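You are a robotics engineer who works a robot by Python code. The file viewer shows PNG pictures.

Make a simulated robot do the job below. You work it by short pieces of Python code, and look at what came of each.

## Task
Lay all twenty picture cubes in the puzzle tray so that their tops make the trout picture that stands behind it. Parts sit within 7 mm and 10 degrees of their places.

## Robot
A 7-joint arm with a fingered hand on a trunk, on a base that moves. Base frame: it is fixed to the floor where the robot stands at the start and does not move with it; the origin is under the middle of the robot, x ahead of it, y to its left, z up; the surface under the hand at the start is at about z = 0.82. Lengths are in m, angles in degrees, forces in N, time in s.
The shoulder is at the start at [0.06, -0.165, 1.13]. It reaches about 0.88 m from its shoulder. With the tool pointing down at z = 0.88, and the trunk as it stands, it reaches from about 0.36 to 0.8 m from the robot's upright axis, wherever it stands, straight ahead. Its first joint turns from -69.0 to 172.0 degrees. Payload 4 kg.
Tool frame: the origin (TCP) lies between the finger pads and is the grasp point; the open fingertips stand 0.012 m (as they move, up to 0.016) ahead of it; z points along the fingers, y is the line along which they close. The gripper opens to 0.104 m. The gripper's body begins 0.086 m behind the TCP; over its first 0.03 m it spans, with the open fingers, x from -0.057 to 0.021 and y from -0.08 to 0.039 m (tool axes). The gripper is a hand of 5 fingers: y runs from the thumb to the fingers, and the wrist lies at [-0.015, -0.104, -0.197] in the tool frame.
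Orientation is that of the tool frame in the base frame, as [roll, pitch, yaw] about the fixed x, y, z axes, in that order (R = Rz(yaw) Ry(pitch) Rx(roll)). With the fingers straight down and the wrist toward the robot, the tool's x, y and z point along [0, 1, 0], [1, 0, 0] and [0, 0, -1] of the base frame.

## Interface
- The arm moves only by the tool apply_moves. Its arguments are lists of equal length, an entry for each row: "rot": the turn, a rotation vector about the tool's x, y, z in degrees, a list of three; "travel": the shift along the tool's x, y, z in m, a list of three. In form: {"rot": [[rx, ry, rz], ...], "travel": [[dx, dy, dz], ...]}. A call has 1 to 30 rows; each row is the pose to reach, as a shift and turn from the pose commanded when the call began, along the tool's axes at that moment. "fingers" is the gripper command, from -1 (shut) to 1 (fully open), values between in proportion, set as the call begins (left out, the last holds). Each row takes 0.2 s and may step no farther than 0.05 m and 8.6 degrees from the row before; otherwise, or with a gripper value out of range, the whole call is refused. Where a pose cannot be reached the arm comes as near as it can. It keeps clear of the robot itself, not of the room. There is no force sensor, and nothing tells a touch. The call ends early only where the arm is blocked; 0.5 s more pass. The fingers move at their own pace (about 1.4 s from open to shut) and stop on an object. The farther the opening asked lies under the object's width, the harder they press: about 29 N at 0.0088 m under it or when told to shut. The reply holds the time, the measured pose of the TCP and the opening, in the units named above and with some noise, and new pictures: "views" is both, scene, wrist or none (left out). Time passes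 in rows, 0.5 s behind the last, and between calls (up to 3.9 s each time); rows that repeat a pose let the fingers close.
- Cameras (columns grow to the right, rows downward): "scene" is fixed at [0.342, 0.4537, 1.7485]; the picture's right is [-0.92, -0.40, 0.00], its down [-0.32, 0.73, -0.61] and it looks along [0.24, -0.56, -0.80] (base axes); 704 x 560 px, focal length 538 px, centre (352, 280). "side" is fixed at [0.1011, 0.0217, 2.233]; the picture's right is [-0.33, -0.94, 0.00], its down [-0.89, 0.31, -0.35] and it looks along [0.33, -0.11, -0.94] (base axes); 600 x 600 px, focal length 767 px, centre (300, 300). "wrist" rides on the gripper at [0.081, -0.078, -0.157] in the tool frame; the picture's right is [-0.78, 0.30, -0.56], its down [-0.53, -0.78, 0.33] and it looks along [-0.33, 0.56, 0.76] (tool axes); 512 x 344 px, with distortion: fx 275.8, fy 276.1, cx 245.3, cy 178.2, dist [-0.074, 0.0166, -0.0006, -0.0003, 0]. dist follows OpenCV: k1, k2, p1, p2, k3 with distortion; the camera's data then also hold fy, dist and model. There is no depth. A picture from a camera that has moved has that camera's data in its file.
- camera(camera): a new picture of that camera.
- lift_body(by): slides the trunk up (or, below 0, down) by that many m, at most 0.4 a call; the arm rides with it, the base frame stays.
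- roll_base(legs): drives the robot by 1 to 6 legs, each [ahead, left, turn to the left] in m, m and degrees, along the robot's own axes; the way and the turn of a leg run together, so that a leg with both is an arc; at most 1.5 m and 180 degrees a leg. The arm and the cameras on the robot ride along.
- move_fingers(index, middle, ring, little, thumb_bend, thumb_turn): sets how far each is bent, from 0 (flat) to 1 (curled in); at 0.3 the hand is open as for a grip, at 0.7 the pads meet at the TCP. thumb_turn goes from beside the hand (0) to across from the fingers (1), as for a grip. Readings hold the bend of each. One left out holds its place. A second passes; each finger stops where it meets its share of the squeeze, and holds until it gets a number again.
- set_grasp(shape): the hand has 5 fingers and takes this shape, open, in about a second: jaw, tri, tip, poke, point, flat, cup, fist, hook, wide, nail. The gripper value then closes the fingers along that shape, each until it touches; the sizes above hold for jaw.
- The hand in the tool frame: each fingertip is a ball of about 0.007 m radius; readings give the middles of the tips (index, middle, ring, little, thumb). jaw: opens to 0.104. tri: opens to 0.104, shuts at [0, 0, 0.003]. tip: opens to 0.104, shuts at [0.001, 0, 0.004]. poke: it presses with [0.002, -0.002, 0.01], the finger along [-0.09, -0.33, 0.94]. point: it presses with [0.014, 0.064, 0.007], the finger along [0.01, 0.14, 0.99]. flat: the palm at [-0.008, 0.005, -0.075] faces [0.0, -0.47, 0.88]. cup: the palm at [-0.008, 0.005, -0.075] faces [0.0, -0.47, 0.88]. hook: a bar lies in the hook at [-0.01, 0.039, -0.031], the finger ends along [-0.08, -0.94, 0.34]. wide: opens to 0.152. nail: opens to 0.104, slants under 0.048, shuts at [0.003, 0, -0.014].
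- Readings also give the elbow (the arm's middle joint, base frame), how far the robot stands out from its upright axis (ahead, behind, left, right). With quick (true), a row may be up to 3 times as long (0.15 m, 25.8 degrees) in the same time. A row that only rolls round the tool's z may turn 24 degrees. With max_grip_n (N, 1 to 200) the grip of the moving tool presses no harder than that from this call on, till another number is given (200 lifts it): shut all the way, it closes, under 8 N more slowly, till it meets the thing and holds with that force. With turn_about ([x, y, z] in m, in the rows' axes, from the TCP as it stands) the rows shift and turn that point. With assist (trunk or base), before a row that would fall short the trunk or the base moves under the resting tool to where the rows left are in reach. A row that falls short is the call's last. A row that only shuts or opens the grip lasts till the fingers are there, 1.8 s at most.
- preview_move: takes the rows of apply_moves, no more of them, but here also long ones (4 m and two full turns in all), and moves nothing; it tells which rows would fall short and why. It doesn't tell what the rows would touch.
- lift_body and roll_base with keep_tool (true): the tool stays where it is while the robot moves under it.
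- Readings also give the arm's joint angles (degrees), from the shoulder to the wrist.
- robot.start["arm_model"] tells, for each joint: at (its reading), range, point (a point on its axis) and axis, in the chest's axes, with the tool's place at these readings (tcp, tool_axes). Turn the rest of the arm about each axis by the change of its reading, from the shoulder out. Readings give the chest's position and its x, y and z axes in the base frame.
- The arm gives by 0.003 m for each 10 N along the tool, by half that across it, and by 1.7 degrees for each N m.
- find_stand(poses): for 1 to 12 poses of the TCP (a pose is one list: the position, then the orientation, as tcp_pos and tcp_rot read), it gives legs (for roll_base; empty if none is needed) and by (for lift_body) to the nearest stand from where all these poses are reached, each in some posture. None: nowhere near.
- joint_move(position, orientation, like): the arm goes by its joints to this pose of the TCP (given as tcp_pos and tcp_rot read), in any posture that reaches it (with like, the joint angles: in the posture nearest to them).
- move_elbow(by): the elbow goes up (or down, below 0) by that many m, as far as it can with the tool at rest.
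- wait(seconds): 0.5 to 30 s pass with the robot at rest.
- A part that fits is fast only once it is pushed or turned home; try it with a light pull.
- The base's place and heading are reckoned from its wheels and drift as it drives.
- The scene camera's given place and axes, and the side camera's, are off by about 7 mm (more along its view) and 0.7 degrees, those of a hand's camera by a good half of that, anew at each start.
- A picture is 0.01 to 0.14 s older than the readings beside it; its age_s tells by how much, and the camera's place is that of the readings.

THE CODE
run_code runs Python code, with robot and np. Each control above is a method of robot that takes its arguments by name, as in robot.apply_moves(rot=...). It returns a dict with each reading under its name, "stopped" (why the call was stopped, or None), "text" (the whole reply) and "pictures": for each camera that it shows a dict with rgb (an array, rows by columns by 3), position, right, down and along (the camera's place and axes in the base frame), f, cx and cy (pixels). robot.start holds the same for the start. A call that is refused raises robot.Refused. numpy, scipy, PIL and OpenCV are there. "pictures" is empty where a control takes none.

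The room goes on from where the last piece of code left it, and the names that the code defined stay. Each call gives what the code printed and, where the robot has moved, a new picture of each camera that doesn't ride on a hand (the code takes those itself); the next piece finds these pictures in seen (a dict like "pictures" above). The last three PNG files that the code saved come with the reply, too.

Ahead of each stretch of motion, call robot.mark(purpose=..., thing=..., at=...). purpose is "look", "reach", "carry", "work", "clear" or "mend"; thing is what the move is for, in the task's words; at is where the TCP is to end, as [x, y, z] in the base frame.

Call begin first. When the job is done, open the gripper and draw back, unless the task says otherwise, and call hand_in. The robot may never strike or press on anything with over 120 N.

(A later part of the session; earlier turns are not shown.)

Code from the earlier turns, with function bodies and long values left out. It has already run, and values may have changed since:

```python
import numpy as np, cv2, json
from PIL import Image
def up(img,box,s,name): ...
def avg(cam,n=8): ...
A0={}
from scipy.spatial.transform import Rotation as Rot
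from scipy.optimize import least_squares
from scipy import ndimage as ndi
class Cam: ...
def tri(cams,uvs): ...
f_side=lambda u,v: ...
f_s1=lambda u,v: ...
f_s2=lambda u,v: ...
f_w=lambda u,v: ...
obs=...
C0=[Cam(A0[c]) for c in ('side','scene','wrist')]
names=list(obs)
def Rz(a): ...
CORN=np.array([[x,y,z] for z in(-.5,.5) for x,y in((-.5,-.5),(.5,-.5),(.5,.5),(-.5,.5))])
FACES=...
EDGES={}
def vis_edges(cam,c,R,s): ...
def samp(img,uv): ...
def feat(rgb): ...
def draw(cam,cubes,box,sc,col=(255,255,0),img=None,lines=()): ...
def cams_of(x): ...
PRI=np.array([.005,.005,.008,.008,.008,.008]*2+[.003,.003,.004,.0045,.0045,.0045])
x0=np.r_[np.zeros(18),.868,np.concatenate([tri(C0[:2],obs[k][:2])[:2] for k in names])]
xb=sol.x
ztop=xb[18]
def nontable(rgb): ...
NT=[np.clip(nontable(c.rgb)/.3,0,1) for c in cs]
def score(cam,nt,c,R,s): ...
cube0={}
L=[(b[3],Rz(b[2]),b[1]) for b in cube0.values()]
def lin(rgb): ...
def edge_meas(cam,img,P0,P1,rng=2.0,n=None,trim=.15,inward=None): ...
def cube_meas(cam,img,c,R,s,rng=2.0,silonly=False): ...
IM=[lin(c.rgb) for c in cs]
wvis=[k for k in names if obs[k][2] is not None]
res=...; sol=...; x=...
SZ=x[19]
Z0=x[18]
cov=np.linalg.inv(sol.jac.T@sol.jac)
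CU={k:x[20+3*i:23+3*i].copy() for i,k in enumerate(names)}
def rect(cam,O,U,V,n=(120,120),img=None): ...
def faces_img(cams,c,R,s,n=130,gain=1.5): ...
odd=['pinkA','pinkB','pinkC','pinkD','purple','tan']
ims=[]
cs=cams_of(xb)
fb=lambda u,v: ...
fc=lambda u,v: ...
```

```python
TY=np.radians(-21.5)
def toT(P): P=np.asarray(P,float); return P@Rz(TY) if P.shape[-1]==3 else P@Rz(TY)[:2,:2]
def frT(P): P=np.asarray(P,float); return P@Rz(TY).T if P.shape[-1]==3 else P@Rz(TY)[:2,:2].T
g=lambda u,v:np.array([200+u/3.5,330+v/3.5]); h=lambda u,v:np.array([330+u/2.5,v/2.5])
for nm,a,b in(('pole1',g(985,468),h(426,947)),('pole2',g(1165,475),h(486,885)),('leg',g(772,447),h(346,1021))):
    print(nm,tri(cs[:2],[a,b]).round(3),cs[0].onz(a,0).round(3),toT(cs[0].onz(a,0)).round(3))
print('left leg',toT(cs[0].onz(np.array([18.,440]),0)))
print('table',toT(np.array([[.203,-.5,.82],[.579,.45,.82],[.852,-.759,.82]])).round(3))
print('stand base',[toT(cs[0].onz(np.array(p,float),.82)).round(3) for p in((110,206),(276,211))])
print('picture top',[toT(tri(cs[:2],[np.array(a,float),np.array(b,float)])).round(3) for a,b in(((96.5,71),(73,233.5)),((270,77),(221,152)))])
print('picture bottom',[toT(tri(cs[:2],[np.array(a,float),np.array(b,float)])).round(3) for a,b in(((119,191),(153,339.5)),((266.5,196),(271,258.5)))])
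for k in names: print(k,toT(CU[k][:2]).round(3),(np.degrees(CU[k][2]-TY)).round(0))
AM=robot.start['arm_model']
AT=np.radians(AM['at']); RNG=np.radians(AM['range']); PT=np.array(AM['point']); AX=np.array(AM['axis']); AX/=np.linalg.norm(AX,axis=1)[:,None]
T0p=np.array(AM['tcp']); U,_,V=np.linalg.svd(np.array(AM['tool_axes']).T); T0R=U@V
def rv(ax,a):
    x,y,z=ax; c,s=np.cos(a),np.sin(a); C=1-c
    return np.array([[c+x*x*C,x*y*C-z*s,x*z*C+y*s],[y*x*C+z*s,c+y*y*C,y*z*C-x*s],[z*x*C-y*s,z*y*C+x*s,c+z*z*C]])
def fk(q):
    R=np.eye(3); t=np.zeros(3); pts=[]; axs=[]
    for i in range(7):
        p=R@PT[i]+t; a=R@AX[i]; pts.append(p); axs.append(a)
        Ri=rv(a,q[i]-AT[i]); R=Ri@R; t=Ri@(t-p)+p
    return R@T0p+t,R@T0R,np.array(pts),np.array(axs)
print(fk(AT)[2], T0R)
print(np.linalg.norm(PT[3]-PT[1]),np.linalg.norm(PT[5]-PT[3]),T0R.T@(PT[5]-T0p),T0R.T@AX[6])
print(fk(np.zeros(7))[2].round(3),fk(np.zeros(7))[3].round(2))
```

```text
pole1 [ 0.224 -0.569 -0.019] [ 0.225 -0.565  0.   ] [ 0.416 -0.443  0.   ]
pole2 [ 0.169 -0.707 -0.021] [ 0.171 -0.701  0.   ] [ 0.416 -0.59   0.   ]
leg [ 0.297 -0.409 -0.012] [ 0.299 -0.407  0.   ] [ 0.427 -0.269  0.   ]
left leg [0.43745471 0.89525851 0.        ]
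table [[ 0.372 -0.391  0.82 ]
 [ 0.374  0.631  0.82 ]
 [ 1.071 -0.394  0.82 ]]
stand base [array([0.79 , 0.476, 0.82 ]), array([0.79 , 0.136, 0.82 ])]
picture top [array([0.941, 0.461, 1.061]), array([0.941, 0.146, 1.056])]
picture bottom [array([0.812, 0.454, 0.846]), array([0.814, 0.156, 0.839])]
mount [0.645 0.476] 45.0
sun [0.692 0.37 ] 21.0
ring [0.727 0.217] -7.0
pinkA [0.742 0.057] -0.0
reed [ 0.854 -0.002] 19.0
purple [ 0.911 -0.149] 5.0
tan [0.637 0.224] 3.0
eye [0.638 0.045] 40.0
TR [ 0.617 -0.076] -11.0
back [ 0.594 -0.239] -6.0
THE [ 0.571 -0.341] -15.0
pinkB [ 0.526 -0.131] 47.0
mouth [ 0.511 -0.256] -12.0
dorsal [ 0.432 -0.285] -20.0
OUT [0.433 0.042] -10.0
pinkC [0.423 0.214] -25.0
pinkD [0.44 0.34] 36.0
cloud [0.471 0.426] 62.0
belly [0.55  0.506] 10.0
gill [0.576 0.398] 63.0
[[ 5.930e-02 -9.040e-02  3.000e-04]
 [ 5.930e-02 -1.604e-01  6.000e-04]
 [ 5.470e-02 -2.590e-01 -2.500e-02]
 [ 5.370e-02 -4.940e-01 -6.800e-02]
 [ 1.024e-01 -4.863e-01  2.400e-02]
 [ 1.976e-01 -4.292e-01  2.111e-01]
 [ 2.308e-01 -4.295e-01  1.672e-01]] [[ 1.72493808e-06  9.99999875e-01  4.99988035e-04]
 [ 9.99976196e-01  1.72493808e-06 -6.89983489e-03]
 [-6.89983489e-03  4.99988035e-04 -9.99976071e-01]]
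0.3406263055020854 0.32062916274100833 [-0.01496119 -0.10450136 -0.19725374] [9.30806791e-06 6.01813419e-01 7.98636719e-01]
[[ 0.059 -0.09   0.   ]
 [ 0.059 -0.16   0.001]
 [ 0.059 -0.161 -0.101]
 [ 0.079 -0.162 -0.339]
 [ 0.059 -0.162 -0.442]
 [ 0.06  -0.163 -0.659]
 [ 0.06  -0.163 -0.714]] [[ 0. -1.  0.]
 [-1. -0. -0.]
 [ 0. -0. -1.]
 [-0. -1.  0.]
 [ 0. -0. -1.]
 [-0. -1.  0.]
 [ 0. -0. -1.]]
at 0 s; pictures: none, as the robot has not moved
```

```python
N=96
def rectpic(img,c4):
    H=cv2.getPerspectiveTransform(np.float32([[-.5,-.5],[5*N-.5,-.5],[5*N-.5,4*N-.5],[-.5,4*N-.5]]),np.float32(c4))
    return cv2.warpPerspective(img,H,(5*N,4*N),flags=cv2.INTER_CUBIC|cv2.WARP_INVERSE_MAP)
p1=rectpic(A0['side']['rgb'],[np.array(p)/6+[85-.5,60-.5] for p in((101,106),(1086,139),(1092,815),(207,782))])
p2=rectpic(A0['scene']['rgb'],[np.array(p)/5+[65-.5,140-.5] for p in((80,484),(778,92),(1031,590),(441,999))])
PIC=p2
tiles={(r,c):PIC[r*N:(r+1)*N,c*N:(c+1)*N] for r in range(4) for c in range(5)}
CU={k:np.r_[cube0[k][3][:2],cube0[k][2]] for k in names}; SZ=.035; Z0=xb[18]-SZ
def topimg(cam,q,n=N,s=None,z=None):
    s=s or SZ; R=Rz(q[2]); U=-R[:,1]*s; V=-R[:,0]*s
    return rect(cam,np.r_[q[:2],(Z0+SZ) if z is None else z]-U/2-V/2,U,V,(n,n))
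def ncc(a,b):
    a=cv2.GaussianBlur(a.astype(np.float32),(0,0),4)[8:-8,8:-8]; b=cv2.GaussianBlur(b.astype(np.float32),(0,0),4)[8:-8,8:-8]
    g=(a*b).sum()/(a*a).sum(); return np.sqrt(((a*g-b)**2).mean())
CELL={}; UP={}; mos=np.zeros_like(PIC)
for k in names:
    if k in odd: continue
    sc=[]
    for j in range(4):
        q=CU[k]+[0,0,j*np.pi/2]; t=topimg(cs[1],q)
        for rc,tl in tiles.items(): sc.append((ncc(t,tl),rc,j))
    sc.sort(); e,rc,j=sc[0]; CELL[k]=rc; UP[k]=(CU[k][2]+j*np.pi/2+np.pi)%(2*np.pi)-np.pi
    mos[rc[0]*N:(rc[0]+1)*N,rc[1]*N:(rc[1]+1)*N]=topimg(cs[1],np.r_[CU[k][:2],UP[k]])
    print(k,rc,round(e,1),'next',round(sc[1][0],1),sc[1][1],'up in T',((np.degrees(UP[k]-TY)+180)%360-180).round())
G=lambda im:cv2.resize(im,None,fx=1.5,fy=1.5,interpolation=cv2.INTER_CUBIC)
Image.fromarray(np.vstack([np.hstack([G(p1),G(p2)]),np.hstack([G(mos),G(mos)*0])])).save('a.png')
r=robot.preview_move(rot=[[0,0,0],[0,0,30]],travel=[[0.1,0.1,0.1],[.2,.2,.2]]); print(r)
```

```text
mount (0, 1) 21.2 next 32.2 (1, 2) up in T 48.0
sun (0, 0) 16.6 next 31.1 (1, 2) up in T 106.0
ring (3, 4) 16.5 next 37.1 (3, 4) up in T 178.0
reed (3, 0) 11.6 next 25.1 (3, 0) up in T -72.0
eye (1, 1) 9.1 next 30.0 (3, 0) up in T 40.0
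TR (3, 2) 15.6 next 19.8 (3, 1) up in T 172.0
back (1, 3) 9.9 next 30.1 (3, 0) up in T -2.0
THE (3, 1) 19.2 next 23.2 (3, 2) up in T 166.0
mouth (2, 0) 10.1 next 25.1 (3, 0) up in T -12.0
dorsal (1, 2) 9.6 next 37.2 (1, 2) up in T -111.0
OUT (3, 3) 16.6 next 22.5 (3, 1) up in T -101.0
cloud (0, 2) 11.1 next 30.0 (0, 1) up in T -119.0
belly (2, 3) 9.2 next 36.9 (2, 2) up in T -78.0
gill (2, 1) 10.0 next 34.3 (2, 4) up in T -30.0
{'stopped': None, 'text': 'every row is in reach\nfingertips at the last pose, as now bent (base frame): [[0.556, -0.247, 0.938], [0.548, -0.263, 0.937], [0.54, -0.277, 0.941], [0.531, -0.289, 0.96], [0.452, -0.194, 0.939]]', 'every row is in reach': '', 'fingertips at the last pose, as now bent (base frame)': [[0.556, -0.247, 0.938], [0.548, -0.263, 0.937], [0.54, -0.277, 0.941], [0.531, -0.289, 0.96], [0.452, -0.194, 0.939]], 'pictures': {}}
at 0 s; pictures: scene, side, a.png
```

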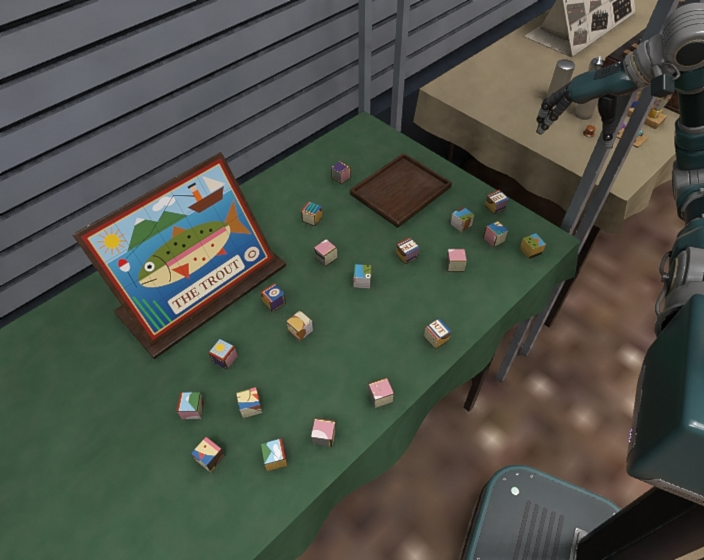

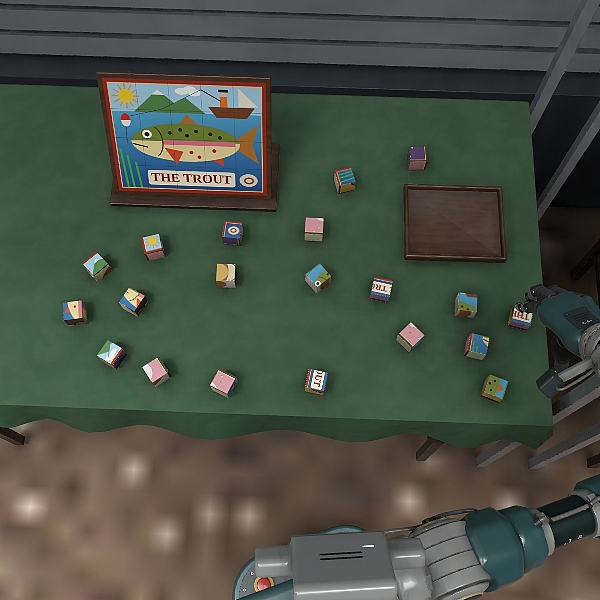

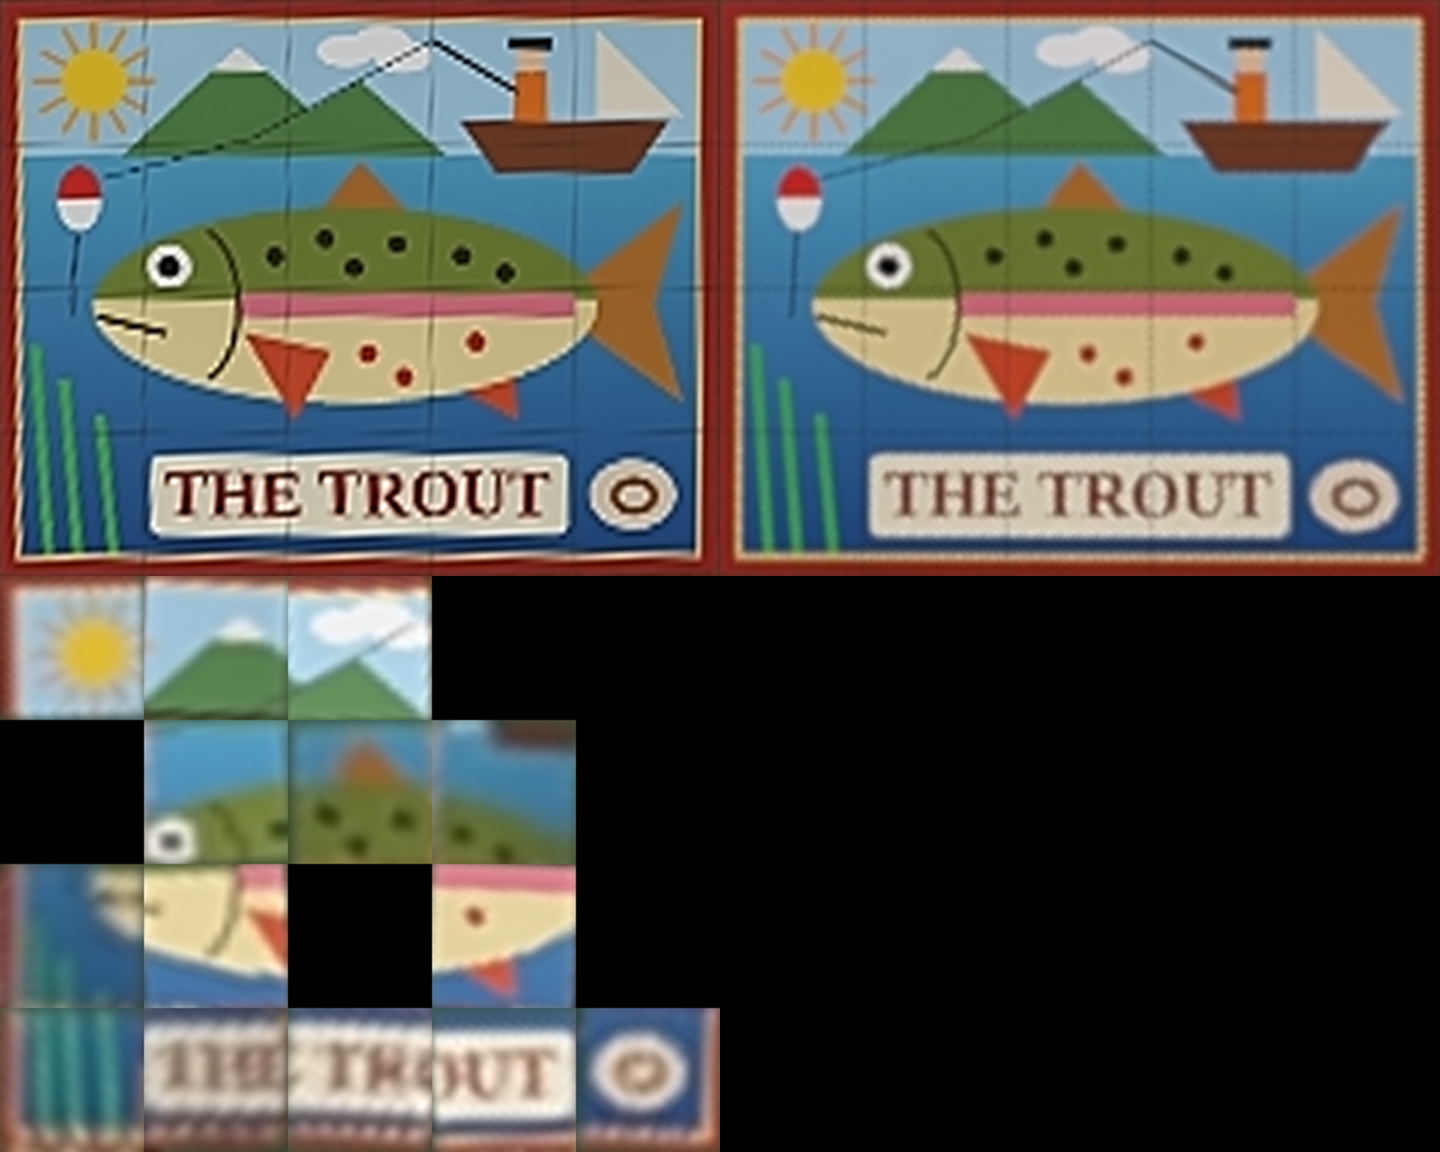

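```python
def Rx(a): c,s=np.cos(a),np.sin(a); return np.array([[1,0,0],[0,c,-s],[0,s,c]])
def Ry(a): c,s=np.cos(a),np.sin(a); return np.array([[c,0,s],[0,1,0],[-s,0,c]])
p0,RT0,pts0,_=fk(np.zeros(7)); SH=PT[1].copy(); WT=T0R.T@(PT[5]-T0p)
RT0=Rx(.0041).T@RT0
E0=np.array([.02,0,-.34]); F0=np.array([-.02,0,-.32])
wrap=lambda a:(a+np.pi)%(2*np.pi)-np.pi
def ik_all(p,R,sw=np.radians(np.arange(-30,151,6))):
    """p,R in chest frame; returns q[n,7], elbow[n,3], swivel"""
    W=p+R@WT-SH; d=np.linalg.norm(W); l1=np.linalg.norm(E0); l2=np.linalg.norm(F0)
    cg=(d*d-l1*l1-l2*l2)/(2*l1*l2)
    if cg>.995: return None
    q4=np.arccos(cg)+np.arctan(.02/.34)+np.arctan(.02/.32)
    R4=Ry(-q4); w0=E0+R4@F0; u0=w0/np.linalg.norm(w0); e0=E0-u0*(E0@u0); e0/=np.linalg.norm(e0); B0=np.array([u0,e0,np.cross(u0,e0)]).T
    u=W/d; dn=np.array([0,0,-1.])+u*u[2]; dn/=np.linalg.norm(dn); rt=np.cross(dn,u)
    e=np.cos(sw)[:,None]*dn+np.sin(sw)[:,None]*rt
    B=np.stack([np.tile(u,(len(sw),1)),e,np.cross(u,e)],-1); Rs=B@B0.T
    a=Rot.from_matrix(Rs).as_euler('YXZ'); q123=-a
    Rw=np.transpose(Rs@R4,(0,2,1))@R@RT0.T
    b=Rot.from_matrix(Rw).as_euler('ZYZ'); qw=-b   # q6<0 branch
    q=np.c_[q123,np.full(len(sw),q4),qw]
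    return q,SH+Rs@E0,sw
q,e,sw=ik_all(T0p,T0R); i=np.argmin(np.abs(q-AT).sum(1)); print(np.degrees(q[i]).round(),np.degrees(sw[i]),e[i])
def Rdown(psi,roll=0,pitch=0):
    """tool y along heading psi (base frame), z down; pitch about tool y, roll about tool x"""
    y=np.array([np.cos(psi),np.sin(psi),0]); z=np.array([0,0,-1.]); return np.array([np.cross(y,z),y,z]).T@Ry(pitch)@Rx(roll)
def margin(q): return np.degrees(np.minimum(q-RNG[:,0],RNG[:,1]-q).min(-1))
def reach(P,R,stand):
    x,y,hd,zc=stand; Rc=Rz(hd); o=ik_all(Rc.T@(P-[x,y,zc]),Rc.T@R)
    if o is None: return -99,None
    q,e,sw=o; m=margin(q); m=np.minimum(m,np.degrees(q[:,3])-25); i=np.argmax(m); return m[i],(np.degrees(q[i]).round(),np.degrees(sw[i]).round(),(Rc@e[i]+[x,y,zc]))
def yawrange(PT_,stand,mm=5):
    P=frT(PT_); s=''
    for ps in range(-180,225,15):
        m,_=reach(P,Rdown(np.radians(ps)+TY),stand); s+='#' if m>mm else ('+' if m>0 else '.')
        if ps%90==75: s+=' '
    return s
def standT(a,b,hd,zc): return (*frT(np.array([a,b])),np.radians(hd)+TY,zc)
for st in [(0,0,21.5,1.13),(.15,.15,21.5,1.2),(.2,.2,21.5,1.25),(.22,.22,0,1.25)]:
    S_=standT(*st); print(st); print('         -180   -90    0      90     180')
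    for nm,p in [('trayFR',(.83,-.295)),('trayNL',(.72,-.148))]+[(k,toT(CU[k][:2])) for k in names]:
        print(f'{nm:8s}',yawrange(np.r_[p,.85],S_))
```

```text
[ -13.   75.   73.  119.   93. -114.   17.] 36.0 [ 0.04987543 -0.49429562 -0.06591988]
(0, 0, 21.5, 1.13)
         -180   -90    0      90     180
trayFR   ...... ...### #..... ...... ...
trayNL   .....# ###### ###### #..... ...
mount    ...... ...... ...... ...... ...
sun      ...... ...... ...... ...... ...
ring     ...... ....+# #####. ...... ...
pinkA    ...... ..#### ###### ...... ...
reed     ...... ...... +..... ...... ...
purple   ...... ...... ...... ...... ...
tan      ...... ..#### ###### ##.... ...
eye      ...+## ###### ###### #####. ...
TR       ##+.## ###### ###### ###### ##+
back     #+.+## ###### ###### ###### #+.
THE      +.+### ###### ###### ###### +.+
pinkB    ###+.. ###### ###### ###### ###
mouth    ##+.+# ###### ###### ###### ##+
dorsal   ###.+# ###++# ###### ###### ###
OUT      ###### +.+### ###### ###### ###
pinkC    ###### .+#### ###### ###### ###
pinkD    ...... ..+### ###### ###### ...
cloud    ...... ...... ###### ###... ...
belly    ...... ...... ...... ...... ...
gill     ...... ...... ###### #..... ...
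(0.15, 0.15, 21.5, 1.2)
         -180   -90    0      90     180
trayFR   .....# ###### ###... ...... ...
trayNL   #..### ###### ###### ###### #..
mount    ...... ..+### ###### ####.. ...
sun      ...... ###### ###### #####+ ...
ring     ###+.+ ###### ###### ###### ###
pinkA    ##+.+# ###### ###### ###### ##+
reed     ....+# ###### ###### #..... ...
purple   ...... .##### ###... ...... ...
tan      #####+ .+#### ###### ###### ###
eye      ####++ +##### ###### ###### ###
TR       ###++# ###### ###### ###### ###
back     #.+### ###### ###### ###### #.+
THE      .+#### ###### ###### #####. .+#
pinkB    ###+## ##++++ ###### ###### ###
mouth    #.+### ###### ###### ###### #.+
dorsal   .+#### ###### ###### ##+++. .+#
OUT      #####+ +..... ...... +##### ###
pinkC    ###### #####+ ...... +##### ###
pinkD    ###### ##+.+# ###### ###### ###
cloud    ###### #..### ###### ###### ###
belly    ...... ...+## ###### ###### ...
gill     #####+ ++#### ###### ###### ###
(0.2, 0.2, 21.5, 1.25)
         -180   -90    0      90     180
trayFR   ....+# ###### ###... ...... ...
trayNL   +.+### ###### ###### ###### +.+
mount    #..... +##### ###### ###### #..
sun      ####+. +##### ###### ###### ###
ring     ####+. +##### ###### ###### ###
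pinkA    ###.+# ###### ###### ###### ###
reed     ...### ###### ###### ##.... ...
purple   ...... ###### ###+.. ...... ...
tan      ###### ++#### ###### ###### ###
eye      #####+ ###### ###### ###### ###
TR       ###+## ###### ###### ###### ###
back     ++#### ###### ###### ###### ++#
THE      +##### ###### ###### ####.. +##
pinkB    ###### ###### ###### ###### ###
mouth    .##### ###### ###### ###### .##
dorsal   +##### ###### ###### ###+++ +##
OUT      ####++ ...... ....++ ###### ###
pinkC    ###### #####+ ...... .+#### ###
pinkD    ###### ###### ###### ###### ###
cloud    ###### ##+.+# ###### ###### ###
belly    ####++ ..#### ###### ###### ###
gill     ###### +.+### ###### ###### ###
(0.22, 0.22, 0, 1.25)
         -180   -90    0      90     180
trayFR   .....+ ###### ##.... ...... ...
trayNL   +.+### ###### ###### ###### +.+
mount    ...... ....+# ###### #####. ...
sun      +....+ +##### ###### ###### +..
ring     ###+.+ ###### ###### ###### ###
pinkA    ##+.+# ###### ###### ###### ##+
reed     ....+# ###### ###### #..... ...
purple   ...... .##### ###... ...... ...
tan      #####+ .+#### ###### ###### ###
eye      ####++ ###### ###### ###### ###
TR       ###+## ###### ###### ###### ###
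back     ++#### ###### ###### ###### ++#
THE      +##### ###### ###### ####.. +##
pinkB    ###+## ###### ###### ###### ###
mouth    ++#### ###### ###### ###### ++#
dorsal   +##### ###### ###### ###### +##
OUT      ###### ++.... ...++# ###### ###
pinkC    ###### #####+ +....+ +##### ###
pinkD    ###### #++### ###### ###### ###
cloud    ###+.. ....+# ###### ###### ###
belly    ...... .....+ ###### #####+ ...
gill     ####++ ..+### ###### ###### ###
at 0 s; pictures: none, as the robot has not moved
```

```python
TRC=np.array([.773,-.2216]); PITCH=.0365
def cellT(r,c): return TRC+np.array([(1.5-r)*PITCH,(2-c)*PITCH])
CELL.update(pinkA=(2,4),pinkB=(1,4),pinkC=(1,0),pinkD=(0,3),purple=(0,4),tan=(2,2))
NDIR={k:wrap(CU[k][2]+np.radians(d)) for k,d in dict(pinkA=-90,pinkB=180,pinkC=-90,pinkD=-90,purple=-90,tan=90).items()}
SW=np.radians(np.arange(10,111,8))
POLE=frT(np.array([.416,-.443]))
def segd(p,a,b):
    t=np.clip(((p-a)*(b-a)).sum(-1)/((b-a)**2).sum(-1),0,1); return np.linalg.norm(a+t[...,None]*(b-a)-p,axis=-1)
def reach2(P,R,stand,full=False):
    x,y,hd,zc=stand; Rc=Rz(hd); o=ik_all(Rc.T@(P-[x,y,zc]),Rc.T@R,SW)
    if o is None: return -30 if not full else (-30,)
    q,e,sw=o; m=np.minimum(margin(q),(np.degrees(q[:,3])-25)); E=e@Rc.T+[x,y,zc]; W=P+R@WT
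    m=np.minimum(m,(E[:,2]-.94)*500); m=np.minimum(m,(segd(POLE,E[:,:2],W[None,:2])-.1)*500)
    i=np.argmax(m)
    return m[i] if not full else (m[i].round(),np.degrees(q[i]).round().tolist(),np.degrees(sw[i]).round())
def options(k,S_):
    out=[]
    for pl in(0,90,-90):
        mp=reach2(np.r_[frT(cellT(*CELL[k])),.86],Rdown(np.radians(pl)+TY),S_)
        if k in odd: out.append((mp,pl,None)); continue
        pk=np.degrees(wrap(np.radians(pl)+UP[k]-TY))
        out.append((min(mp,reach2(np.r_[CU[k][:2],.85],Rdown(np.radians(pk)+TY),S_)),pl,round(pk)))
    return out
def flipopt(k,S_):
    out=[]
    for sg in(1,-1):
        ps=NDIR[k]+sg*np.pi/2   # sg=1: trout face on little-finger side
        out.append((reach2(np.r_[CU[k][:2],.845],Rdown(ps,pitch=np.radians(40 if sg>0 else -50)),S_),round(np.degrees(wrap(ps-TY)))))
    return out
print('lean check',(-Rdown(0,pitch=.5)[:,2]).round(2))
def cost(st):
    S_=standT(*st); ms=[max(o[0]-abs((o[2] or 0)-o[1])*.02 for o in options(k,S_) if abs(o[2] or 0)<135) for k in names]+[max(flipopt(k,S_))[0] for k in odd]
    ms=np.array(ms); return np.exp(-np.minimum(ms,30)/8).sum(),ms.min()
import itertools,time
t=time.time(); R_=[]
for st in itertools.product((.14,.18,.22,.26),(.1,.15,.2,.25),(0,21.5,40),(1.15,1.22,1.29)):
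    R_.append((cost(st),st))
R_.sort(); print(time.time()-t)
for r_ in R_[:12]: print(r_)
S_=standT(*R_[0][1])
for k in names: print(k,CELL[k],[(round(a),c,b) for a,b,c in options(k,S_)],[(round(a),b) for a,b in flipopt(k,S_)] if k in odd else '')
```

```text
lean check [-0.   -0.48  0.88]
13.396787643432617
((np.float64(2.9200952691926747), np.float64(4.968400388085637)), (0.26, 0.15, 21.5, 1.29))
((np.float64(3.1505758550011747), np.float64(1.815418298424667)), (0.26, 0.2, 21.5, 1.29))
((np.float64(3.256462832687213), np.float64(1.026773865403868)), (0.26, 0.15, 40, 1.29))
((np.float64(3.2860191323762695), np.float64(0.7044632955391213)), (0.22, 0.1, 40, 1.29))
((np.float64(3.3152921731997), np.float64(0.7646552453036541)), (0.22, 0.15, 21.5, 1.29))
((np.float64(3.6174024283470265), np.float64(0.13512464282473857)), (0.18, 0.1, 40, 1.29))
((np.float64(3.6323689599904503), np.float64(1.2602647702565473)), (0.26, 0.1, 40, 1.29))
((np.float64(3.642774174208806), np.float64(2.492447725664879)), (0.22, 0.15, 40, 1.29))
((np.float64(3.7144268327803927), np.float64(0.22989889106495065)), (0.22, 0.1, 21.5, 1.29))
((np.float64(4.444625042768377), np.float64(-2.776410541636968)), (0.22, 0.15, 21.5, 1.22))
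((np.float64(4.850067237712318), np.float64(-3.2941769084102503)), (0.26, 0.1, 21.5, 1.29))
((np.float64(4.882534408628243), np.float64(-1.1283611507980482)), (0.26, 0.2, 40, 1.29))
mount (0, 1) [(34, 48, 0), (28, 139, 90), (7, -42, -90)] 
sun (0, 0) [(45, 106, 0), (21, -164, 90), (27, 16, -90)] 
ring (3, 4) [(36, 177, 0), (-3, -93, 90), (26, 87, -90)] 
pinkA (2, 4) [(41, None, 0), (21, None, 90), (33, None, -90)] [(34, -2), (2, 178)]
reed (3, 0) [(28, -72, 0), (35, 18, 90), (1, -162, -90)] 
purple (0, 4) [(50, None, 0), (-30, None, 90), (38, None, -90)] [(21, 4), (-30, -176)]
tan (2, 2) [(38, None, 0), (36, None, 90), (29, None, -90)] [(16, -180), (2, 0)]
eye (1, 1) [(14, 39, 0), (36, 129, 90), (13, -51, -90)] 
TR (3, 2) [(32, 172, 0), (1, -98, 90), (28, 82, -90)] 
back (1, 3) [(27, -2, 0), (20, 88, 90), (17, -93, -90)] 
THE (3, 1) [(0, 165, 0), (19, -105, 90), (2, 75, -90)] 
pinkB (1, 4) [(45, None, 0), (5, None, 90), (37, None, -90)] [(8, -44), (-2, 136)]
mouth (2, 0) [(19, -11, 0), (9, 78, 90), (17, -102, -90)] 
dorsal (1, 2) [(16, -111, 0), (11, -21, 90), (2, 159, -90)] 
OUT (3, 3) [(7, -101, 0), (-9, -11, 90), (10, 168, -90)] 
pinkC (1, 0) [(39, None, 0), (44, None, 90), (26, None, -90)] [(-3, -23), (15, 157)]
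pinkD (0, 3) [(49, None, 0), (3, None, 90), (35, None, -90)] [(19, 34), (20, -146)]
cloud (0, 2) [(7, -119, 0), (4, -29, 90), (32, 150, -90)] 
belly (2, 3) [(-13, -78, 0), (15, 13, 90), (3, -168, -90)] 
gill (2, 1) [(12, -29, 0), (33, 60, 90), (15, -119, -90)]
at 0 s; pictures: none, as the robot has not moved
```

```python
def evalst(st3,zs=(1.18,1.26,1.34,1.40)):
    out={}
    for k in names:
        best=None
        for z in zs:
            S_=standT(*st3,z)
            if k in odd:
                for m,ps in flipopt(k,S_):
                    v=m-max(0,abs(ps-30)-100)*.3
                    if best is None or v>best[0]: best=(v,z,ps,None)
            else:
                for m,pl,pk in options(k,S_):
                    v=m-max(0,abs(pk-20)-110)*.3
                    if best is None or v>best[0]: best=(v,z,pk,pl)
        out[k]=best
    return out
R2=[]
for st in itertools.product((.14,.18,.22),(.1,.15,.2),(10,21.5,35)):
    o=evalst(st); ms=np.array([v[0] for v in o.values()]); R2.append((np.exp(-np.minimum(ms,30)/8).sum().round(2),ms.min().round(),st,o))
R2.sort(key=lambda a:a[0])
for r_ in R2[:10]: print(r_[:3])
st=R2[0][2]
for k,v in R2[0][3].items():
    S_=standT(*st,v[1]); print(k,np.round(v[0]),v[1:],reach2(np.r_[CU[k][:2],.85],Rdown(np.radians(v[2])+TY),S_,True))
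```

```text
(np.float64(1.02), np.float64(14.0), (0.18, 0.1, 35))
(np.float64(1.05), np.float64(15.0), (0.22, 0.15, 21.5))
(np.float64(1.1), np.float64(10.0), (0.18, 0.15, 21.5))
(np.float64(1.12), np.float64(9.0), (0.14, 0.1, 35))
(np.float64(1.12), np.float64(12.0), (0.18, 0.1, 21.5))
(np.float64(1.17), np.float64(12.0), (0.22, 0.1, 35))
(np.float64(1.28), np.float64(10.0), (0.18, 0.15, 35))
(np.float64(1.33), np.float64(9.0), (0.22, 0.1, 21.5))
(np.float64(1.37), np.float64(6.0), (0.22, 0.15, 10))
(np.float64(1.38), np.float64(10.0), (0.22, 0.15, 35))
mount 43.0 (1.26, 48, 0) (np.float64(45.0), [65.0, 22.0, -91.0, 84.0, 34.0, -57.0, 65.0], np.float64(82.0))
sun 45.0 (1.26, 106, 0) (np.float64(51.0), [44.0, 32.0, -51.0, 76.0, 77.0, -63.0, -46.0], np.float64(58.0))
ring 40.0 (1.4, 87, -90) (np.float64(47.0), [13.0, 25.0, -8.0, 72.0, 59.0, -63.0, -62.0], np.float64(34.0))
pinkA 50.0 (1.4, -2, None) (np.float64(50.0), [-9.0, 27.0, -2.0, 94.0, -0.0, -57.0, 50.0], np.float64(42.0))
reed 39.0 (1.34, 18, 90) (np.float64(55.0), [1.0, 35.0, 12.0, 80.0, 33.0, -53.0, 2.0], np.float64(42.0))
purple 28.0 (1.18, 4, None) (np.float64(52.0), [-10.0, 69.0, 14.0, 79.0, 58.0, -54.0, 19.0], np.float64(74.0))
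tan 16.0 (1.4, 0, None) (np.float64(42.0), [-1.0, 19.0, -28.0, 98.0, -18.0, -73.0, 70.0], np.float64(26.0))
eye 39.0 (1.4, 39, 0) (np.float64(39.0), [-27.0, 18.0, 15.0, 105.0, 34.0, -47.0, -18.0], np.float64(42.0))
TR 34.0 (1.4, 82, -90) (np.float64(38.0), [-26.0, 23.0, 35.0, 89.0, 71.0, -77.0, -87.0], np.float64(50.0))
back 28.0 (1.34, -2, 0) (np.float64(28.0), [-37.0, 5.0, 58.0, 108.0, 45.0, -54.0, -18.0], np.float64(50.0))
THE 23.0 (1.34, -105, 90) (np.float64(27.0), [-6.0, 5.0, 70.0, 99.0, -27.0, -88.0, 68.0], np.float64(10.0))
pinkB 14.0 (1.4, -44, None) (np.float64(22.0), [-44.0, -0.0, 24.0, 117.0, -19.0, -59.0, 71.0], np.float64(50.0))
mouth 23.0 (1.4, -102, -90) (np.float64(26.0), [-32.0, 3.0, 42.0, 105.0, -14.0, -89.0, 101.0], np.float64(42.0))
dorsal 17.0 (1.4, -111, 0) (np.float64(23.0), [-42.0, 0.0, 44.0, 108.0, -8.0, -87.0, 109.0], np.float64(58.0))
OUT 24.0 (1.4, -101, 0) (np.float64(27.0), [51.0, 42.0, -120.0, 113.0, 61.0, -85.0, -137.0], np.float64(98.0))
pinkC 21.0 (1.34, 157, None) (np.float64(32.0), [8.0, 37.0, -44.0, 112.0, 68.0, -81.0, -78.0], np.float64(50.0))
pinkD 45.0 (1.4, 34, None) (np.float64(40.0), [9.0, 19.0, -67.0, 102.0, -19.0, -75.0, 73.0], np.float64(26.0))
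cloud 32.0 (1.34, 150, -90) (np.float64(41.0), [53.0, 18.0, -86.0, 76.0, 93.0, -57.0, -70.0], np.float64(74.0))
belly 26.0 (1.26, 13, 90) (np.float64(26.0), [67.0, 3.0, -98.0, 80.0, 32.0, -87.0, 108.0], np.float64(82.0))
gill 33.0 (1.26, 60, 90) (np.float64(38.0), [38.0, 31.0, -65.0, 106.0, 24.0, -66.0, 42.0], np.float64(58.0))
at 0 s; pictures: none, as the robot has not moved
```

```python
for i in range(5):
    r=robot.camera(camera='wrist'); p=r['pictures']['wrist']; print(p['position'],p['along'],p['right'],r['text'])
def pose_of(r): return np.array(r['tcp_pos'],float),Rot.from_euler('xyz',r['tcp_rot'],degrees=True).as_matrix()
P_s,R_s=pose_of(robot.start)
cw=Cam(robot.start['pictures']['wrist']); print(R_s.T@(cw.c-P_s),(R_s.T@cw.R).T)
def rows_from(P0,R0,poses):
    return dict(rot=[np.degrees(Rot.from_matrix(R0.T@R).as_rotvec()).tolist() for P,R in poses],travel=[(R0.T@(P-P0)).tolist() for P,R in poses])
def vprev(st,seq):
    """seq: (xy T, z, psi deg, pitch deg) as seen from a virtual stand"""
    x,y,hd,zc=standT(*st); Rc=Rz(hd); poses=[]; last=None
    for p,z,ps,pt in seq:
        steps=1 if last is None else int(abs(ps-last[2])//70+1)
        for i in range(1,steps+1):
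            f=i/steps; l=last or (p,z,ps,pt)
            pp=np.array(l[0])*(1-f)+np.array(p)*f; zz=l[1]*(1-f)+z*f; a=l[2]*(1-f)+ps*f; b=l[3]*(1-f)+pt*f
            poses.append((Rc.T@(np.r_[frT(pp),zz]-[x,y,zc])+robot.start['chest position'],Rc.T@Rdown(np.radians(a)+TY,pitch=np.radians(b))))
        last=(p,z,ps,pt)
    r=robot.preview_move(**rows_from(P_s,R_s,poses)); return r['text'].split('\nfingertips')[0]
st=(.19,.15,21.5,1.3)
for k in names:
    if k in odd: continue
    for pl in(0,90,-90):
        pk=(np.degrees(UP[k]-TY)+pl+150)%360-150
        if abs(pk-pl)>200: continue
        c=toT(CU[k][:2]); t=cellT(*CELL[k])
        print(k,round(pk),pl,vprev(st,[((.7,-.15),.93,0,0),(c,.93,pk,0),(c,.85,pk,0),(c,.93,pk,0),(t,.93,pl,0),(t,.86,pl,0)])[:230].replace('\n',' | '))
```

```text
[ 0.2265 -0.3426  1.2966] [ 0.5559 -0.3336 -0.7614] [ 0.2954 -0.7768  0.5561] taken
[ 0.2265 -0.3426  1.2966] [ 0.5559 -0.3336 -0.7614] [ 0.2954 -0.7768  0.5561] taken
[ 0.2265 -0.3426  1.2966] [ 0.5559 -0.3336 -0.7614] [ 0.2954 -0.7768  0.5561] taken
[ 0.2265 -0.3426  1.2966] [ 0.5559 -0.3336 -0.7614] [ 0.2954 -0.7768  0.5561] taken
[ 0.2265 -0.3426  1.2966] [ 0.5559 -0.3336 -0.7614] [ 0.2954 -0.7768  0.5561] taken
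[ 0.08207883 -0.07635781 -0.15611444] [[-0.77540918  0.29406879 -0.55880601]
 [-0.53384618 -0.77793992  0.33138759]
 [-0.33726675  0.55527743  0.76020925]]
mount 48 0 every row is in reach
mount 138 90 would fall short: row 7 (row 7: joint 4 at its end (1 is at the shoulder); short by 0.013 m and 0.0 degrees; the last pose is in reach with the trunk moved by -0.05 m; with assist the robot looks for a place from which the rows ar
mount -42 -90 would fall short: row 2, 3 (row 2: the arm would meet the robot's body; short by 0.024 m and 2.0 degrees; another posture of the arm reaches the last pose; with assist the robot looks for a place from which the rows are in reach)
sun 106 0 every row is in reach
sun 196 90 would fall short: row 5 (row 5: joint 4 at its end (1 is at the shoulder); short by 0.04 m and 0.0 degrees; another posture of the arm reaches the last pose; with assist the robot looks for a place from which the rows are in reach
sun 16 -90 every row is in reach
ring 178 0 every row is in reach
ring -92 90 would fall short: row 3, 4, 5, 6 (row 3: the arm would meet the robot's body; short by 0.06 m and 15.0 degrees; another posture of the arm reaches the last pose; with assist the robot looks for a place from which the rows are in r
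ring 87 -90 every row is in reach
reed -72 0 every row is in reach
reed 18 90 every row is in reach
eye 40 0 every row is in reach
eye 130 90 every row is in reach
eye -50 -90 every row is in reach
TR 172 0 every row is in reach
TR -98 90 every row is in reach
TR 82 -90 every row is in reach
back -2 0 every row is in reach
back 88 90 would fall short: row 7 (row 7: joint 4 at its end (1 is at the shoulder); short by 0.048 m and 0.0 degrees; the last pose is in reach with the trunk moved by -0.05 m; with assist the robot looks for a place from which the rows ar
back -92 -90 every row is in reach
THE 166 0 would fall short: row 5 (row 5: joint 7 at its end (1 is at the shoulder); short by 0.021 m and 1.0 degrees; another posture of the arm reaches the last pose; with assist the robot looks for a place from which the rows are in reac
THE -104 90 every row is in reach
THE 76 -90 every row is in reach
mouth -12 0 every row is in reach
mouth 78 90 every row is in reach
mouth -102 -90 every row is in reach
dorsal -111 0 every row is in reach
dorsal -21 90 every row is in reach
OUT -101 0 would fall short: row 3, 4, 5, 6 (row 3: the arm would meet the robot's body; short by 0.082 m and 25.0 degrees; another posture of the arm reaches the last pose; with assist the robot looks for a place from which the rows are in 
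OUT -12 90 would fall short: row 2, 3, 4, 5 (row 2: joint 4 at its end (1 is at the shoulder); short by 0.159 m and 6.0 degrees; another posture of the arm reaches the last pose; with assist the robot looks for a place from which the rows ar
cloud -119 0 would fall short: row 3, 4, 5, 6 (row 3: the arm would meet the robot's body; short by 0.307 m and 59.0 degrees; another posture of the arm reaches the last pose; with assist the robot looks for a place from which the rows are in 
cloud -29 90 would fall short: row 2, 3, 4, 5, 7 (row 2: the arm would meet the robot's body; short by 0.109 m and 6.0 degrees; the last pose is in reach with the trunk moved by -0.1 m; with assist the robot looks for a place from which the ro
belly -78 0 would fall short: row 3, 4, 5, 6 (row 3: the arm would meet the robot's body; short by 0.274 m and 32.0 degrees; another posture of the arm reaches the last pose; with assist the robot looks for a place from which the rows are in 
belly 12 90 every row is in reach
gill -29 0 would fall short: row 2, 3, 4, 5 (row 2: the arm would meet the robot's body; short by 0.046 m and 2.0 degrees; another posture of the arm reaches the last pose; with assist the robot looks for a place from which the rows are in r
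gill 60 90 every row is in reach
gill -119 -90 would fall short: row 3, 4, 5, 6 (row 3: the arm would meet the robot's body; short by 0.26 m and 55.0 degrees; another posture of the arm reaches the last pose; with assist the robot looks for a place from which the rows are in r
at 0 s; pictures: scene, side
```

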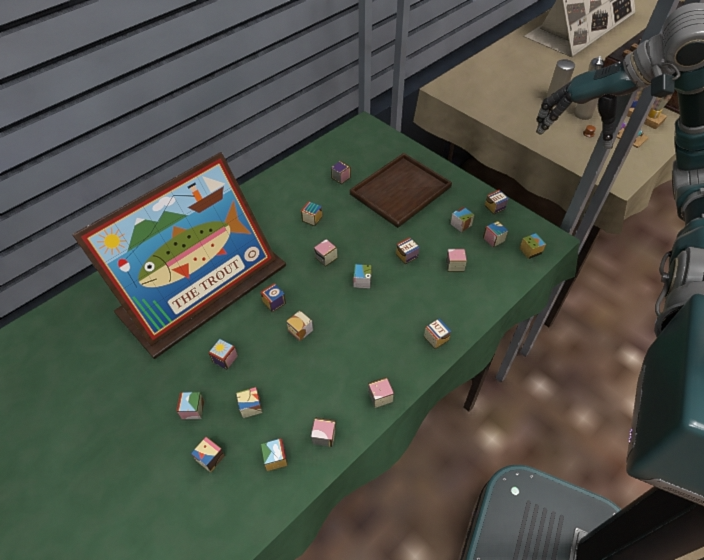

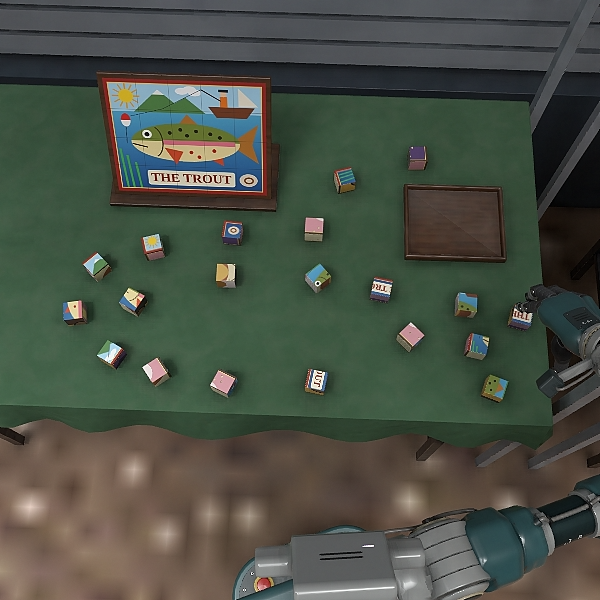

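```python
import re
def short(t):
    if t.startswith('every'): return 'ok'
    m=re.search(r'row ([\d, ]+) \(row \d+: (.*?)[;(]',t); return (m.group(1).replace(' ','')+':'+m.group(2).replace('the arm would meet the robot\'s ','').replace(' at its end','').replace('joint ','j').strip()) if m else t[:40]
def table(st,ks=names):
    print(st)
    for k in ks:
        s=''
        c=toT(CU[k][:2]); t=cellT(*CELL[k])
        if k in odd:
            for sg in(1,-1):
                ps=(np.degrees(NDIR[k]-TY)+sg*90+150)%360-150; a=40 if sg>0 else -50
                s+=f' [flip {ps:.0f} '+short(vprev(st,[((.7,-.15),.93,0,0),(c,.93,ps,a),(c,.845,ps,a),(c,.88,ps,a-sg*45),(c,.845,ps,a-sg*90)]))+']'
        else:
            for pl in(0,90,-90):
                pk=(np.degrees(UP[k]-TY)+pl+150)%360-150
                if abs(pk-pl)>280: continue
                s+=f' [{pk:.0f}>{pl} '+short(vprev(st,[((.7,-.15),.93,0,0),(c,.93,pk,0),(c,.85,pk,0),(c,.93,pk,0),(t,.9,pl,0),(t,.86,pl,0)]))+']'
        print(' ',k,CELL[k],s)
t=time.time(); table((.13,.10,21.5,1.2)); print(time.time()-t)
table((.16,.16,21.5,1.22))
```

```text
(0.13, 0.1, 21.5, 1.2)
  mount (0, 1)  [48>0 ok] [138>90 3,4,5,7:the arm is stretched] [-42>-90 2,3,4:j2]
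  sun (0, 0)  [106>0 ok] [196>90 4,5,6,7:j4] [16>-90 ok]
  ring (3, 4)  [178>0 ok] [-92>90 ok] [87>-90 ok]
  pinkA (2, 4)  [flip -2 ok] [flip 178 5,7:j6, 7]
  reed (3, 0)  [-72>0 ok] [18>90 ok]
  purple (0, 4)  [flip 4 3:the arm is stretched] [flip 184 4,5,6,7:the arm is stretched]
  tan (2, 2)  [flip 180 4,5:j3, 6] [flip 0 ok]
  eye (1, 1)  [40>0 ok] [130>90 ok] [-50>-90 ok]
  TR (3, 2)  [172>0 ok] [-98>90 ok] [82>-90 ok]
  back (1, 3)  [-2>0 ok] [88>90 7:the arm is stretched] [-92>-90 ok]
  THE (3, 1)  [166>0 ok] [-104>90 ok] [76>-90 ok]
  pinkB (1, 4)  [flip -44 2,3,4,5:j4] [flip 136 6:j1]
  mouth (2, 0)  [-12>0 ok] [78>90 ok] [-102>-90 3,5:j1, 6]
  dorsal (1, 2)  [-111>0 3,4,5,6:j1, 6] [-21>90 ok] [160>-90 4,6,7:j1, 6]
  OUT (3, 3)  [-101>0 3,4,5,6:j6, 7] [-12>90 2,3,4,5,7:j4] [168>-90 ok]
  pinkC (1, 0)  [flip -24 2,3,4,5:j4] [flip 156 3,4:j4]
  pinkD (0, 3)  [flip 34 5:body] [flip -146 4,5,6,7:j5, 7]
  cloud (0, 2)  [-119>0 3,4,5,6:j6, 7] [-29>90 6,7:the arm is stretched] [150>-90 ok]
  belly (2, 3)  [-78>0 3,4,5,6:j2, 6] [12>90 ok]
  gill (2, 1)  [-29>0 ok] [60>90 ok] [-119>-90 3,4,5,6:j6, 7]
15.730805158615112
(0.16, 0.16, 21.5, 1.22)
  mount (0, 1)  [48>0 ok] [138>90 6,7:the arm is stretched] [-42>-90 ok]
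  sun (0, 0)  [106>0 ok] [196>90 5:the arm is stretched] [16>-90 ok]
  ring (3, 4)  [178>0 ok] [-92>90 ok] [87>-90 ok]
  pinkA (2, 4)  [flip -2 ok] [flip 178 5:j6, 7]
  reed (3, 0)  [-72>0 ok] [18>90 ok]
  purple (0, 4)  [flip 4 3:the arm is stretched] [flip 184 4,5,6,7:the arm is stretched]
  tan (2, 2)  [flip 180 ok] [flip 0 ok]
  eye (1, 1)  [40>0 ok] [130>90 ok] [-50>-90 ok]
  TR (3, 2)  [172>0 ok] [-98>90 ok] [82>-90 ok]
  back (1, 3)  [-2>0 ok] [88>90 6,7:the arm is stretched] [-92>-90 ok]
  THE (3, 1)  [166>0 5:j6, 7] [-104>90 ok] [76>-90 ok]
  pinkB (1, 4)  [flip -44 ok] [flip 136 ok]
  mouth (2, 0)  [-12>0 ok] [78>90 ok] [-102>-90 ok]
  dorsal (1, 2)  [-111>0 3,5:j1, 6] [-21>90 ok] [160>-90 4,5,6,7:j1, 6]
  OUT (3, 3)  [-101>0 2,3,4,5,6:j4, 6] [-12>90 2,3,4,5:j4] [168>-90 ok]
  pinkC (1, 0)  [flip -24 2,3,4,5:j4] [flip 156 3,4:j4]
  pinkD (0, 3)  [flip 34 2:j4] [flip -146 4,5,6,7:j5, 7]
  cloud (0, 2)  [-119>0 3,4,5,6:j6, 7] [-29>90 6,7:the arm is stretched] [150>-90 ok]
  belly (2, 3)  [-78>0 3,4,5:j2, 6] [12>90 ok]
  gill (2, 1)  [-29>0 ok] [60>90 ok] [-119>-90 3,4,5,6:j6, 7]
at 0 s; pictures: scene, side
```

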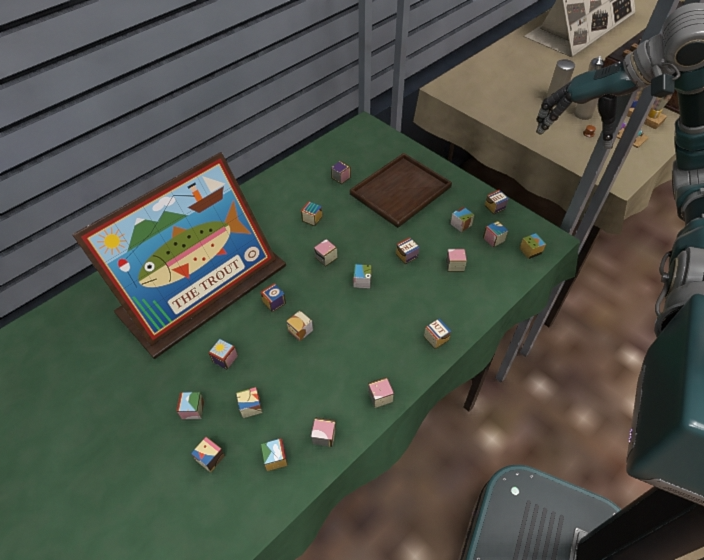

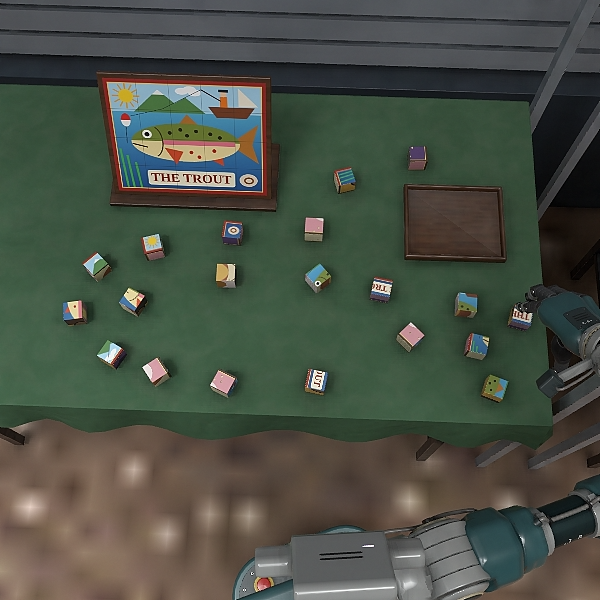

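```python
table((0,0,21.5,1.13),['pinkB','pinkC','pinkD','OUT','dorsal','THE','mouth','back','TR','eye','tan','pinkA','gill'])
for z in(1.3,1.38): table((.15,.14,21.5,z),['pinkB','pinkC','pinkD','OUT','dorsal','cloud','tan'])
table((.15,.14,21.5,1.15))
table((.12,.13,35,1.2))
```

```text
(0, 0, 21.5, 1.13)
  pinkB (1, 4)  [flip -44 5:j1, 2] [flip 136 ok]
  pinkC (1, 0)  [flip -24 2,3,4,5:j1, 2] [flip 156 5,6,7:j1, 2]
  pinkD (0, 3)  [flip 34 2,3,4,5:j1, 2] [flip -146 2,3,4,5,6,7:j1, 2]
  OUT (3, 3)  [-101>0 3,4,5,6:j1, 2, 7] [-12>90 6,7:j1, 5] [168>-90 9,10,11:j2, 5]
  dorsal (1, 2)  [-111>0 ok] [-21>90 6,7:j1, 5] [160>-90 10,11:j1, 2]
  THE (3, 1)  [166>0 ok] [-104>90 8,9:j1, 5] [76>-90 9:j1, 2]
  mouth (2, 0)  [-12>0 ok] [78>90 6,7:j1, 5] [-102>-90 6,7:j1, 2]
  back (1, 3)  [-2>0 ok] [88>90 6,7:j1, 5] [-92>-90 6,7:j1, 2]
  TR (3, 2)  [172>0 4,5,6,7:j1, 2, 5] [-98>90 4,8,9:j1, 2] [82>-90 9:j1, 2]
  eye (1, 1)  [40>0 ok] [130>90 3,4,5,6,7:j1, 5] [-50>-90 2,3,4,5,6:j1, 2]
  tan (2, 2)  [flip 180 3,4,5,6,7:j1, 5] [flip 0 2,3,4,5:j1, 2]
  pinkA (2, 4)  [flip -2 3,4,5:j1] [flip 178 3,4,5,6,7:j1, 5]
  gill (2, 1)  [-29>0 2,3,4,5:j1, 2] [60>90 2,3,4,5,6:j1, 2] [-119>-90 2,3,4,5,6,7:j1, 2]
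(0.15, 0.14, 21.5, 1.3)
  pinkB (1, 4)  [flip -44 ok] [flip 136 ok]
  pinkC (1, 0)  [flip -24 2,3,5:j4] [flip 156 ok]
  pinkD (0, 3)  [flip 34 ok] [flip -146 6,7:j5, 7]
  OUT (3, 3)  [-101>0 3,4,5,6:body] [-12>90 2,3,4,5:j4] [168>-90 ok]
  dorsal (1, 2)  [-111>0 ok] [-21>90 6,7:the arm is stretched] [160>-90 ok]
  cloud (0, 2)  [-119>0 3,4,5,6:j6, 7] [-29>90 2,3,4,5,6,7:body] [150>-90 ok]
  tan (2, 2)  [flip 180 5:j6] [flip 0 ok]
(0.15, 0.14, 21.5, 1.38)
  pinkB (1, 4)  [flip -44 ok] [flip 136 4:j7]
  pinkC (1, 0)  [flip -24 2:body] [flip 156 ok]
  pinkD (0, 3)  [flip 34 ok] [flip -146 3,4,5,6,7:body]
  OUT (3, 3)  [-101>0 3,4,5,6:body] [-12>90 7:j4] [168>-90 ok]
  dorsal (1, 2)  [-111>0 ok] [-21>90 6,7:the arm is stretched] [160>-90 ok]
  cloud (0, 2)  [-119>0 3,4,5,6:body] [-29>90 2,6,7:body] [150>-90 ok]
  tan (2, 2)  [flip 180 4,5,6,7:j6] [flip 0 ok]
(0.15, 0.14, 21.5, 1.15)
  mount (0, 1)  [48>0 ok] [138>90 ok] [-42>-90 ok]
  sun (0, 0)  [106>0 ok] [196>90 4,5,6:j6] [16>-90 ok]
  ring (3, 4)  [178>0 ok] [-92>90 ok] [87>-90 ok]
  pinkA (2, 4)  [flip -2 ok] [flip 178 ok]
  reed (3, 0)  [-72>0 ok] [18>90 ok]
  purple (0, 4)  [flip 4 ok] [flip 184 4,5,6,7:the arm is stretched]
  tan (2, 2)  [flip 180 ok] [flip 0 2,3,4:j1, 2]
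  eye (1, 1)  [40>0 ok] [130>90 ok] [-50>-90 ok]
  TR (3, 2)  [172>0 ok] [-98>90 ok] [82>-90 ok]
  back (1, 3)  [-2>0 ok] [88>90 6,7:j1, 5] [-92>-90 3,5:j1, 6]
  THE (3, 1)  [166>0 4,5,6,7:j1, 6] [-104>90 ok] [76>-90 ok]
  pinkB (1, 4)  [flip -44 2,3,4,5:j4] [flip 136 ok]
  mouth (2, 0)  [-12>0 ok] [78>90 ok] [-102>-90 3,4,5,6:j1, 6]
  dorsal (1, 2)  [-111>0 3,4,5,6:j1, 6] [-21>90 ok] [160>-90 4,5,6,7:j1, 6]
  OUT (3, 3)  [-101>0 2,3,4,5,6:j4] [-12>90 2,3,4,5:j4] [168>-90 ok]
  pinkC (1, 0)  [flip -24 2,3,4,5:j4] [flip 156 3,4,5,6:j4]
  pinkD (0, 3)  [flip 34 2,3,4,5:j4] [flip -146 3,4,5,6,7:j1, 2]
  cloud (0, 2)  [-119>0 3,4,5,6:j6, 7] [-29>90 6,7:the arm is stretched] [150>-90 ok]
  belly (2, 3)  [-78>0 3,4,5:j2, 6] [12>90 ok]
  gill (2, 1)  [-29>0 ok] [60>90 ok] [-119>-90 3,4,5,6:j3, 7]
(0.12, 0.13, 35, 1.2)
  mount (0, 1)  [48>0 ok] [138>90 6,7:the arm is stretched] [-42>-90 ok]
  sun (0, 0)  [106>0 ok] [196>90 5,6,9:j4, 6] [16>-90 ok]
  ring (3, 4)  [178>0 ok] [-92>90 ok] [87>-90 ok]
  pinkA (2, 4)  [flip -2 ok] [flip 178 5:j6, 7]
  reed (3, 0)  [-72>0 ok] [18>90 ok]
  purple (0, 4)  [flip 4 3:the arm is stretched] [flip 184 4,5,6,7:the arm is stretched]
  tan (2, 2)  [flip 180 ok] [flip 0 ok]
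  eye (1, 1)  [40>0 ok] [130>90 ok] [-50>-90 ok]
  TR (3, 2)  [172>0 ok] [-98>90 ok] [82>-90 ok]
  back (1, 3)  [-2>0 ok] [88>90 6,7:the arm is stretched] [-92>-90 ok]
  THE (3, 1)  [166>0 4,5,6,7:j1, 6] [-104>90 ok] [76>-90 ok]
  pinkB (1, 4)  [flip -44 ok] [flip 136 ok]
  mouth (2, 0)  [-12>0 ok] [78>90 ok] [-102>-90 3,5,6:j1, 6]
  dorsal (1, 2)  [-111>0 3,5,6:j1, 6] [-21>90 7:the arm is stretched] [160>-90 4,5,6,7:j1, 6]
  OUT (3, 3)  [-101>0 2,3,4,5,6:j4, 6] [-12>90 2,3,4,5:j4] [168>-90 ok]
  pinkC (1, 0)  [flip -24 2,3,4,5:j4] [flip 156 3,4:j4]
  pinkD (0, 3)  [flip 34 2:j4] [flip -146 4,5,6:j4]
  cloud (0, 2)  [-119>0 3,4,5,6:j6, 7] [-29>90 6,7:j5] [150>-90 ok]
  belly (2, 3)  [-78>0 ok] [12>90 ok]
  gill (2, 1)  [-29>0 ok] [60>90 ok] [-119>-90 3,4,5,6:j6, 7]
at 0 s; pictures: scene, side
```

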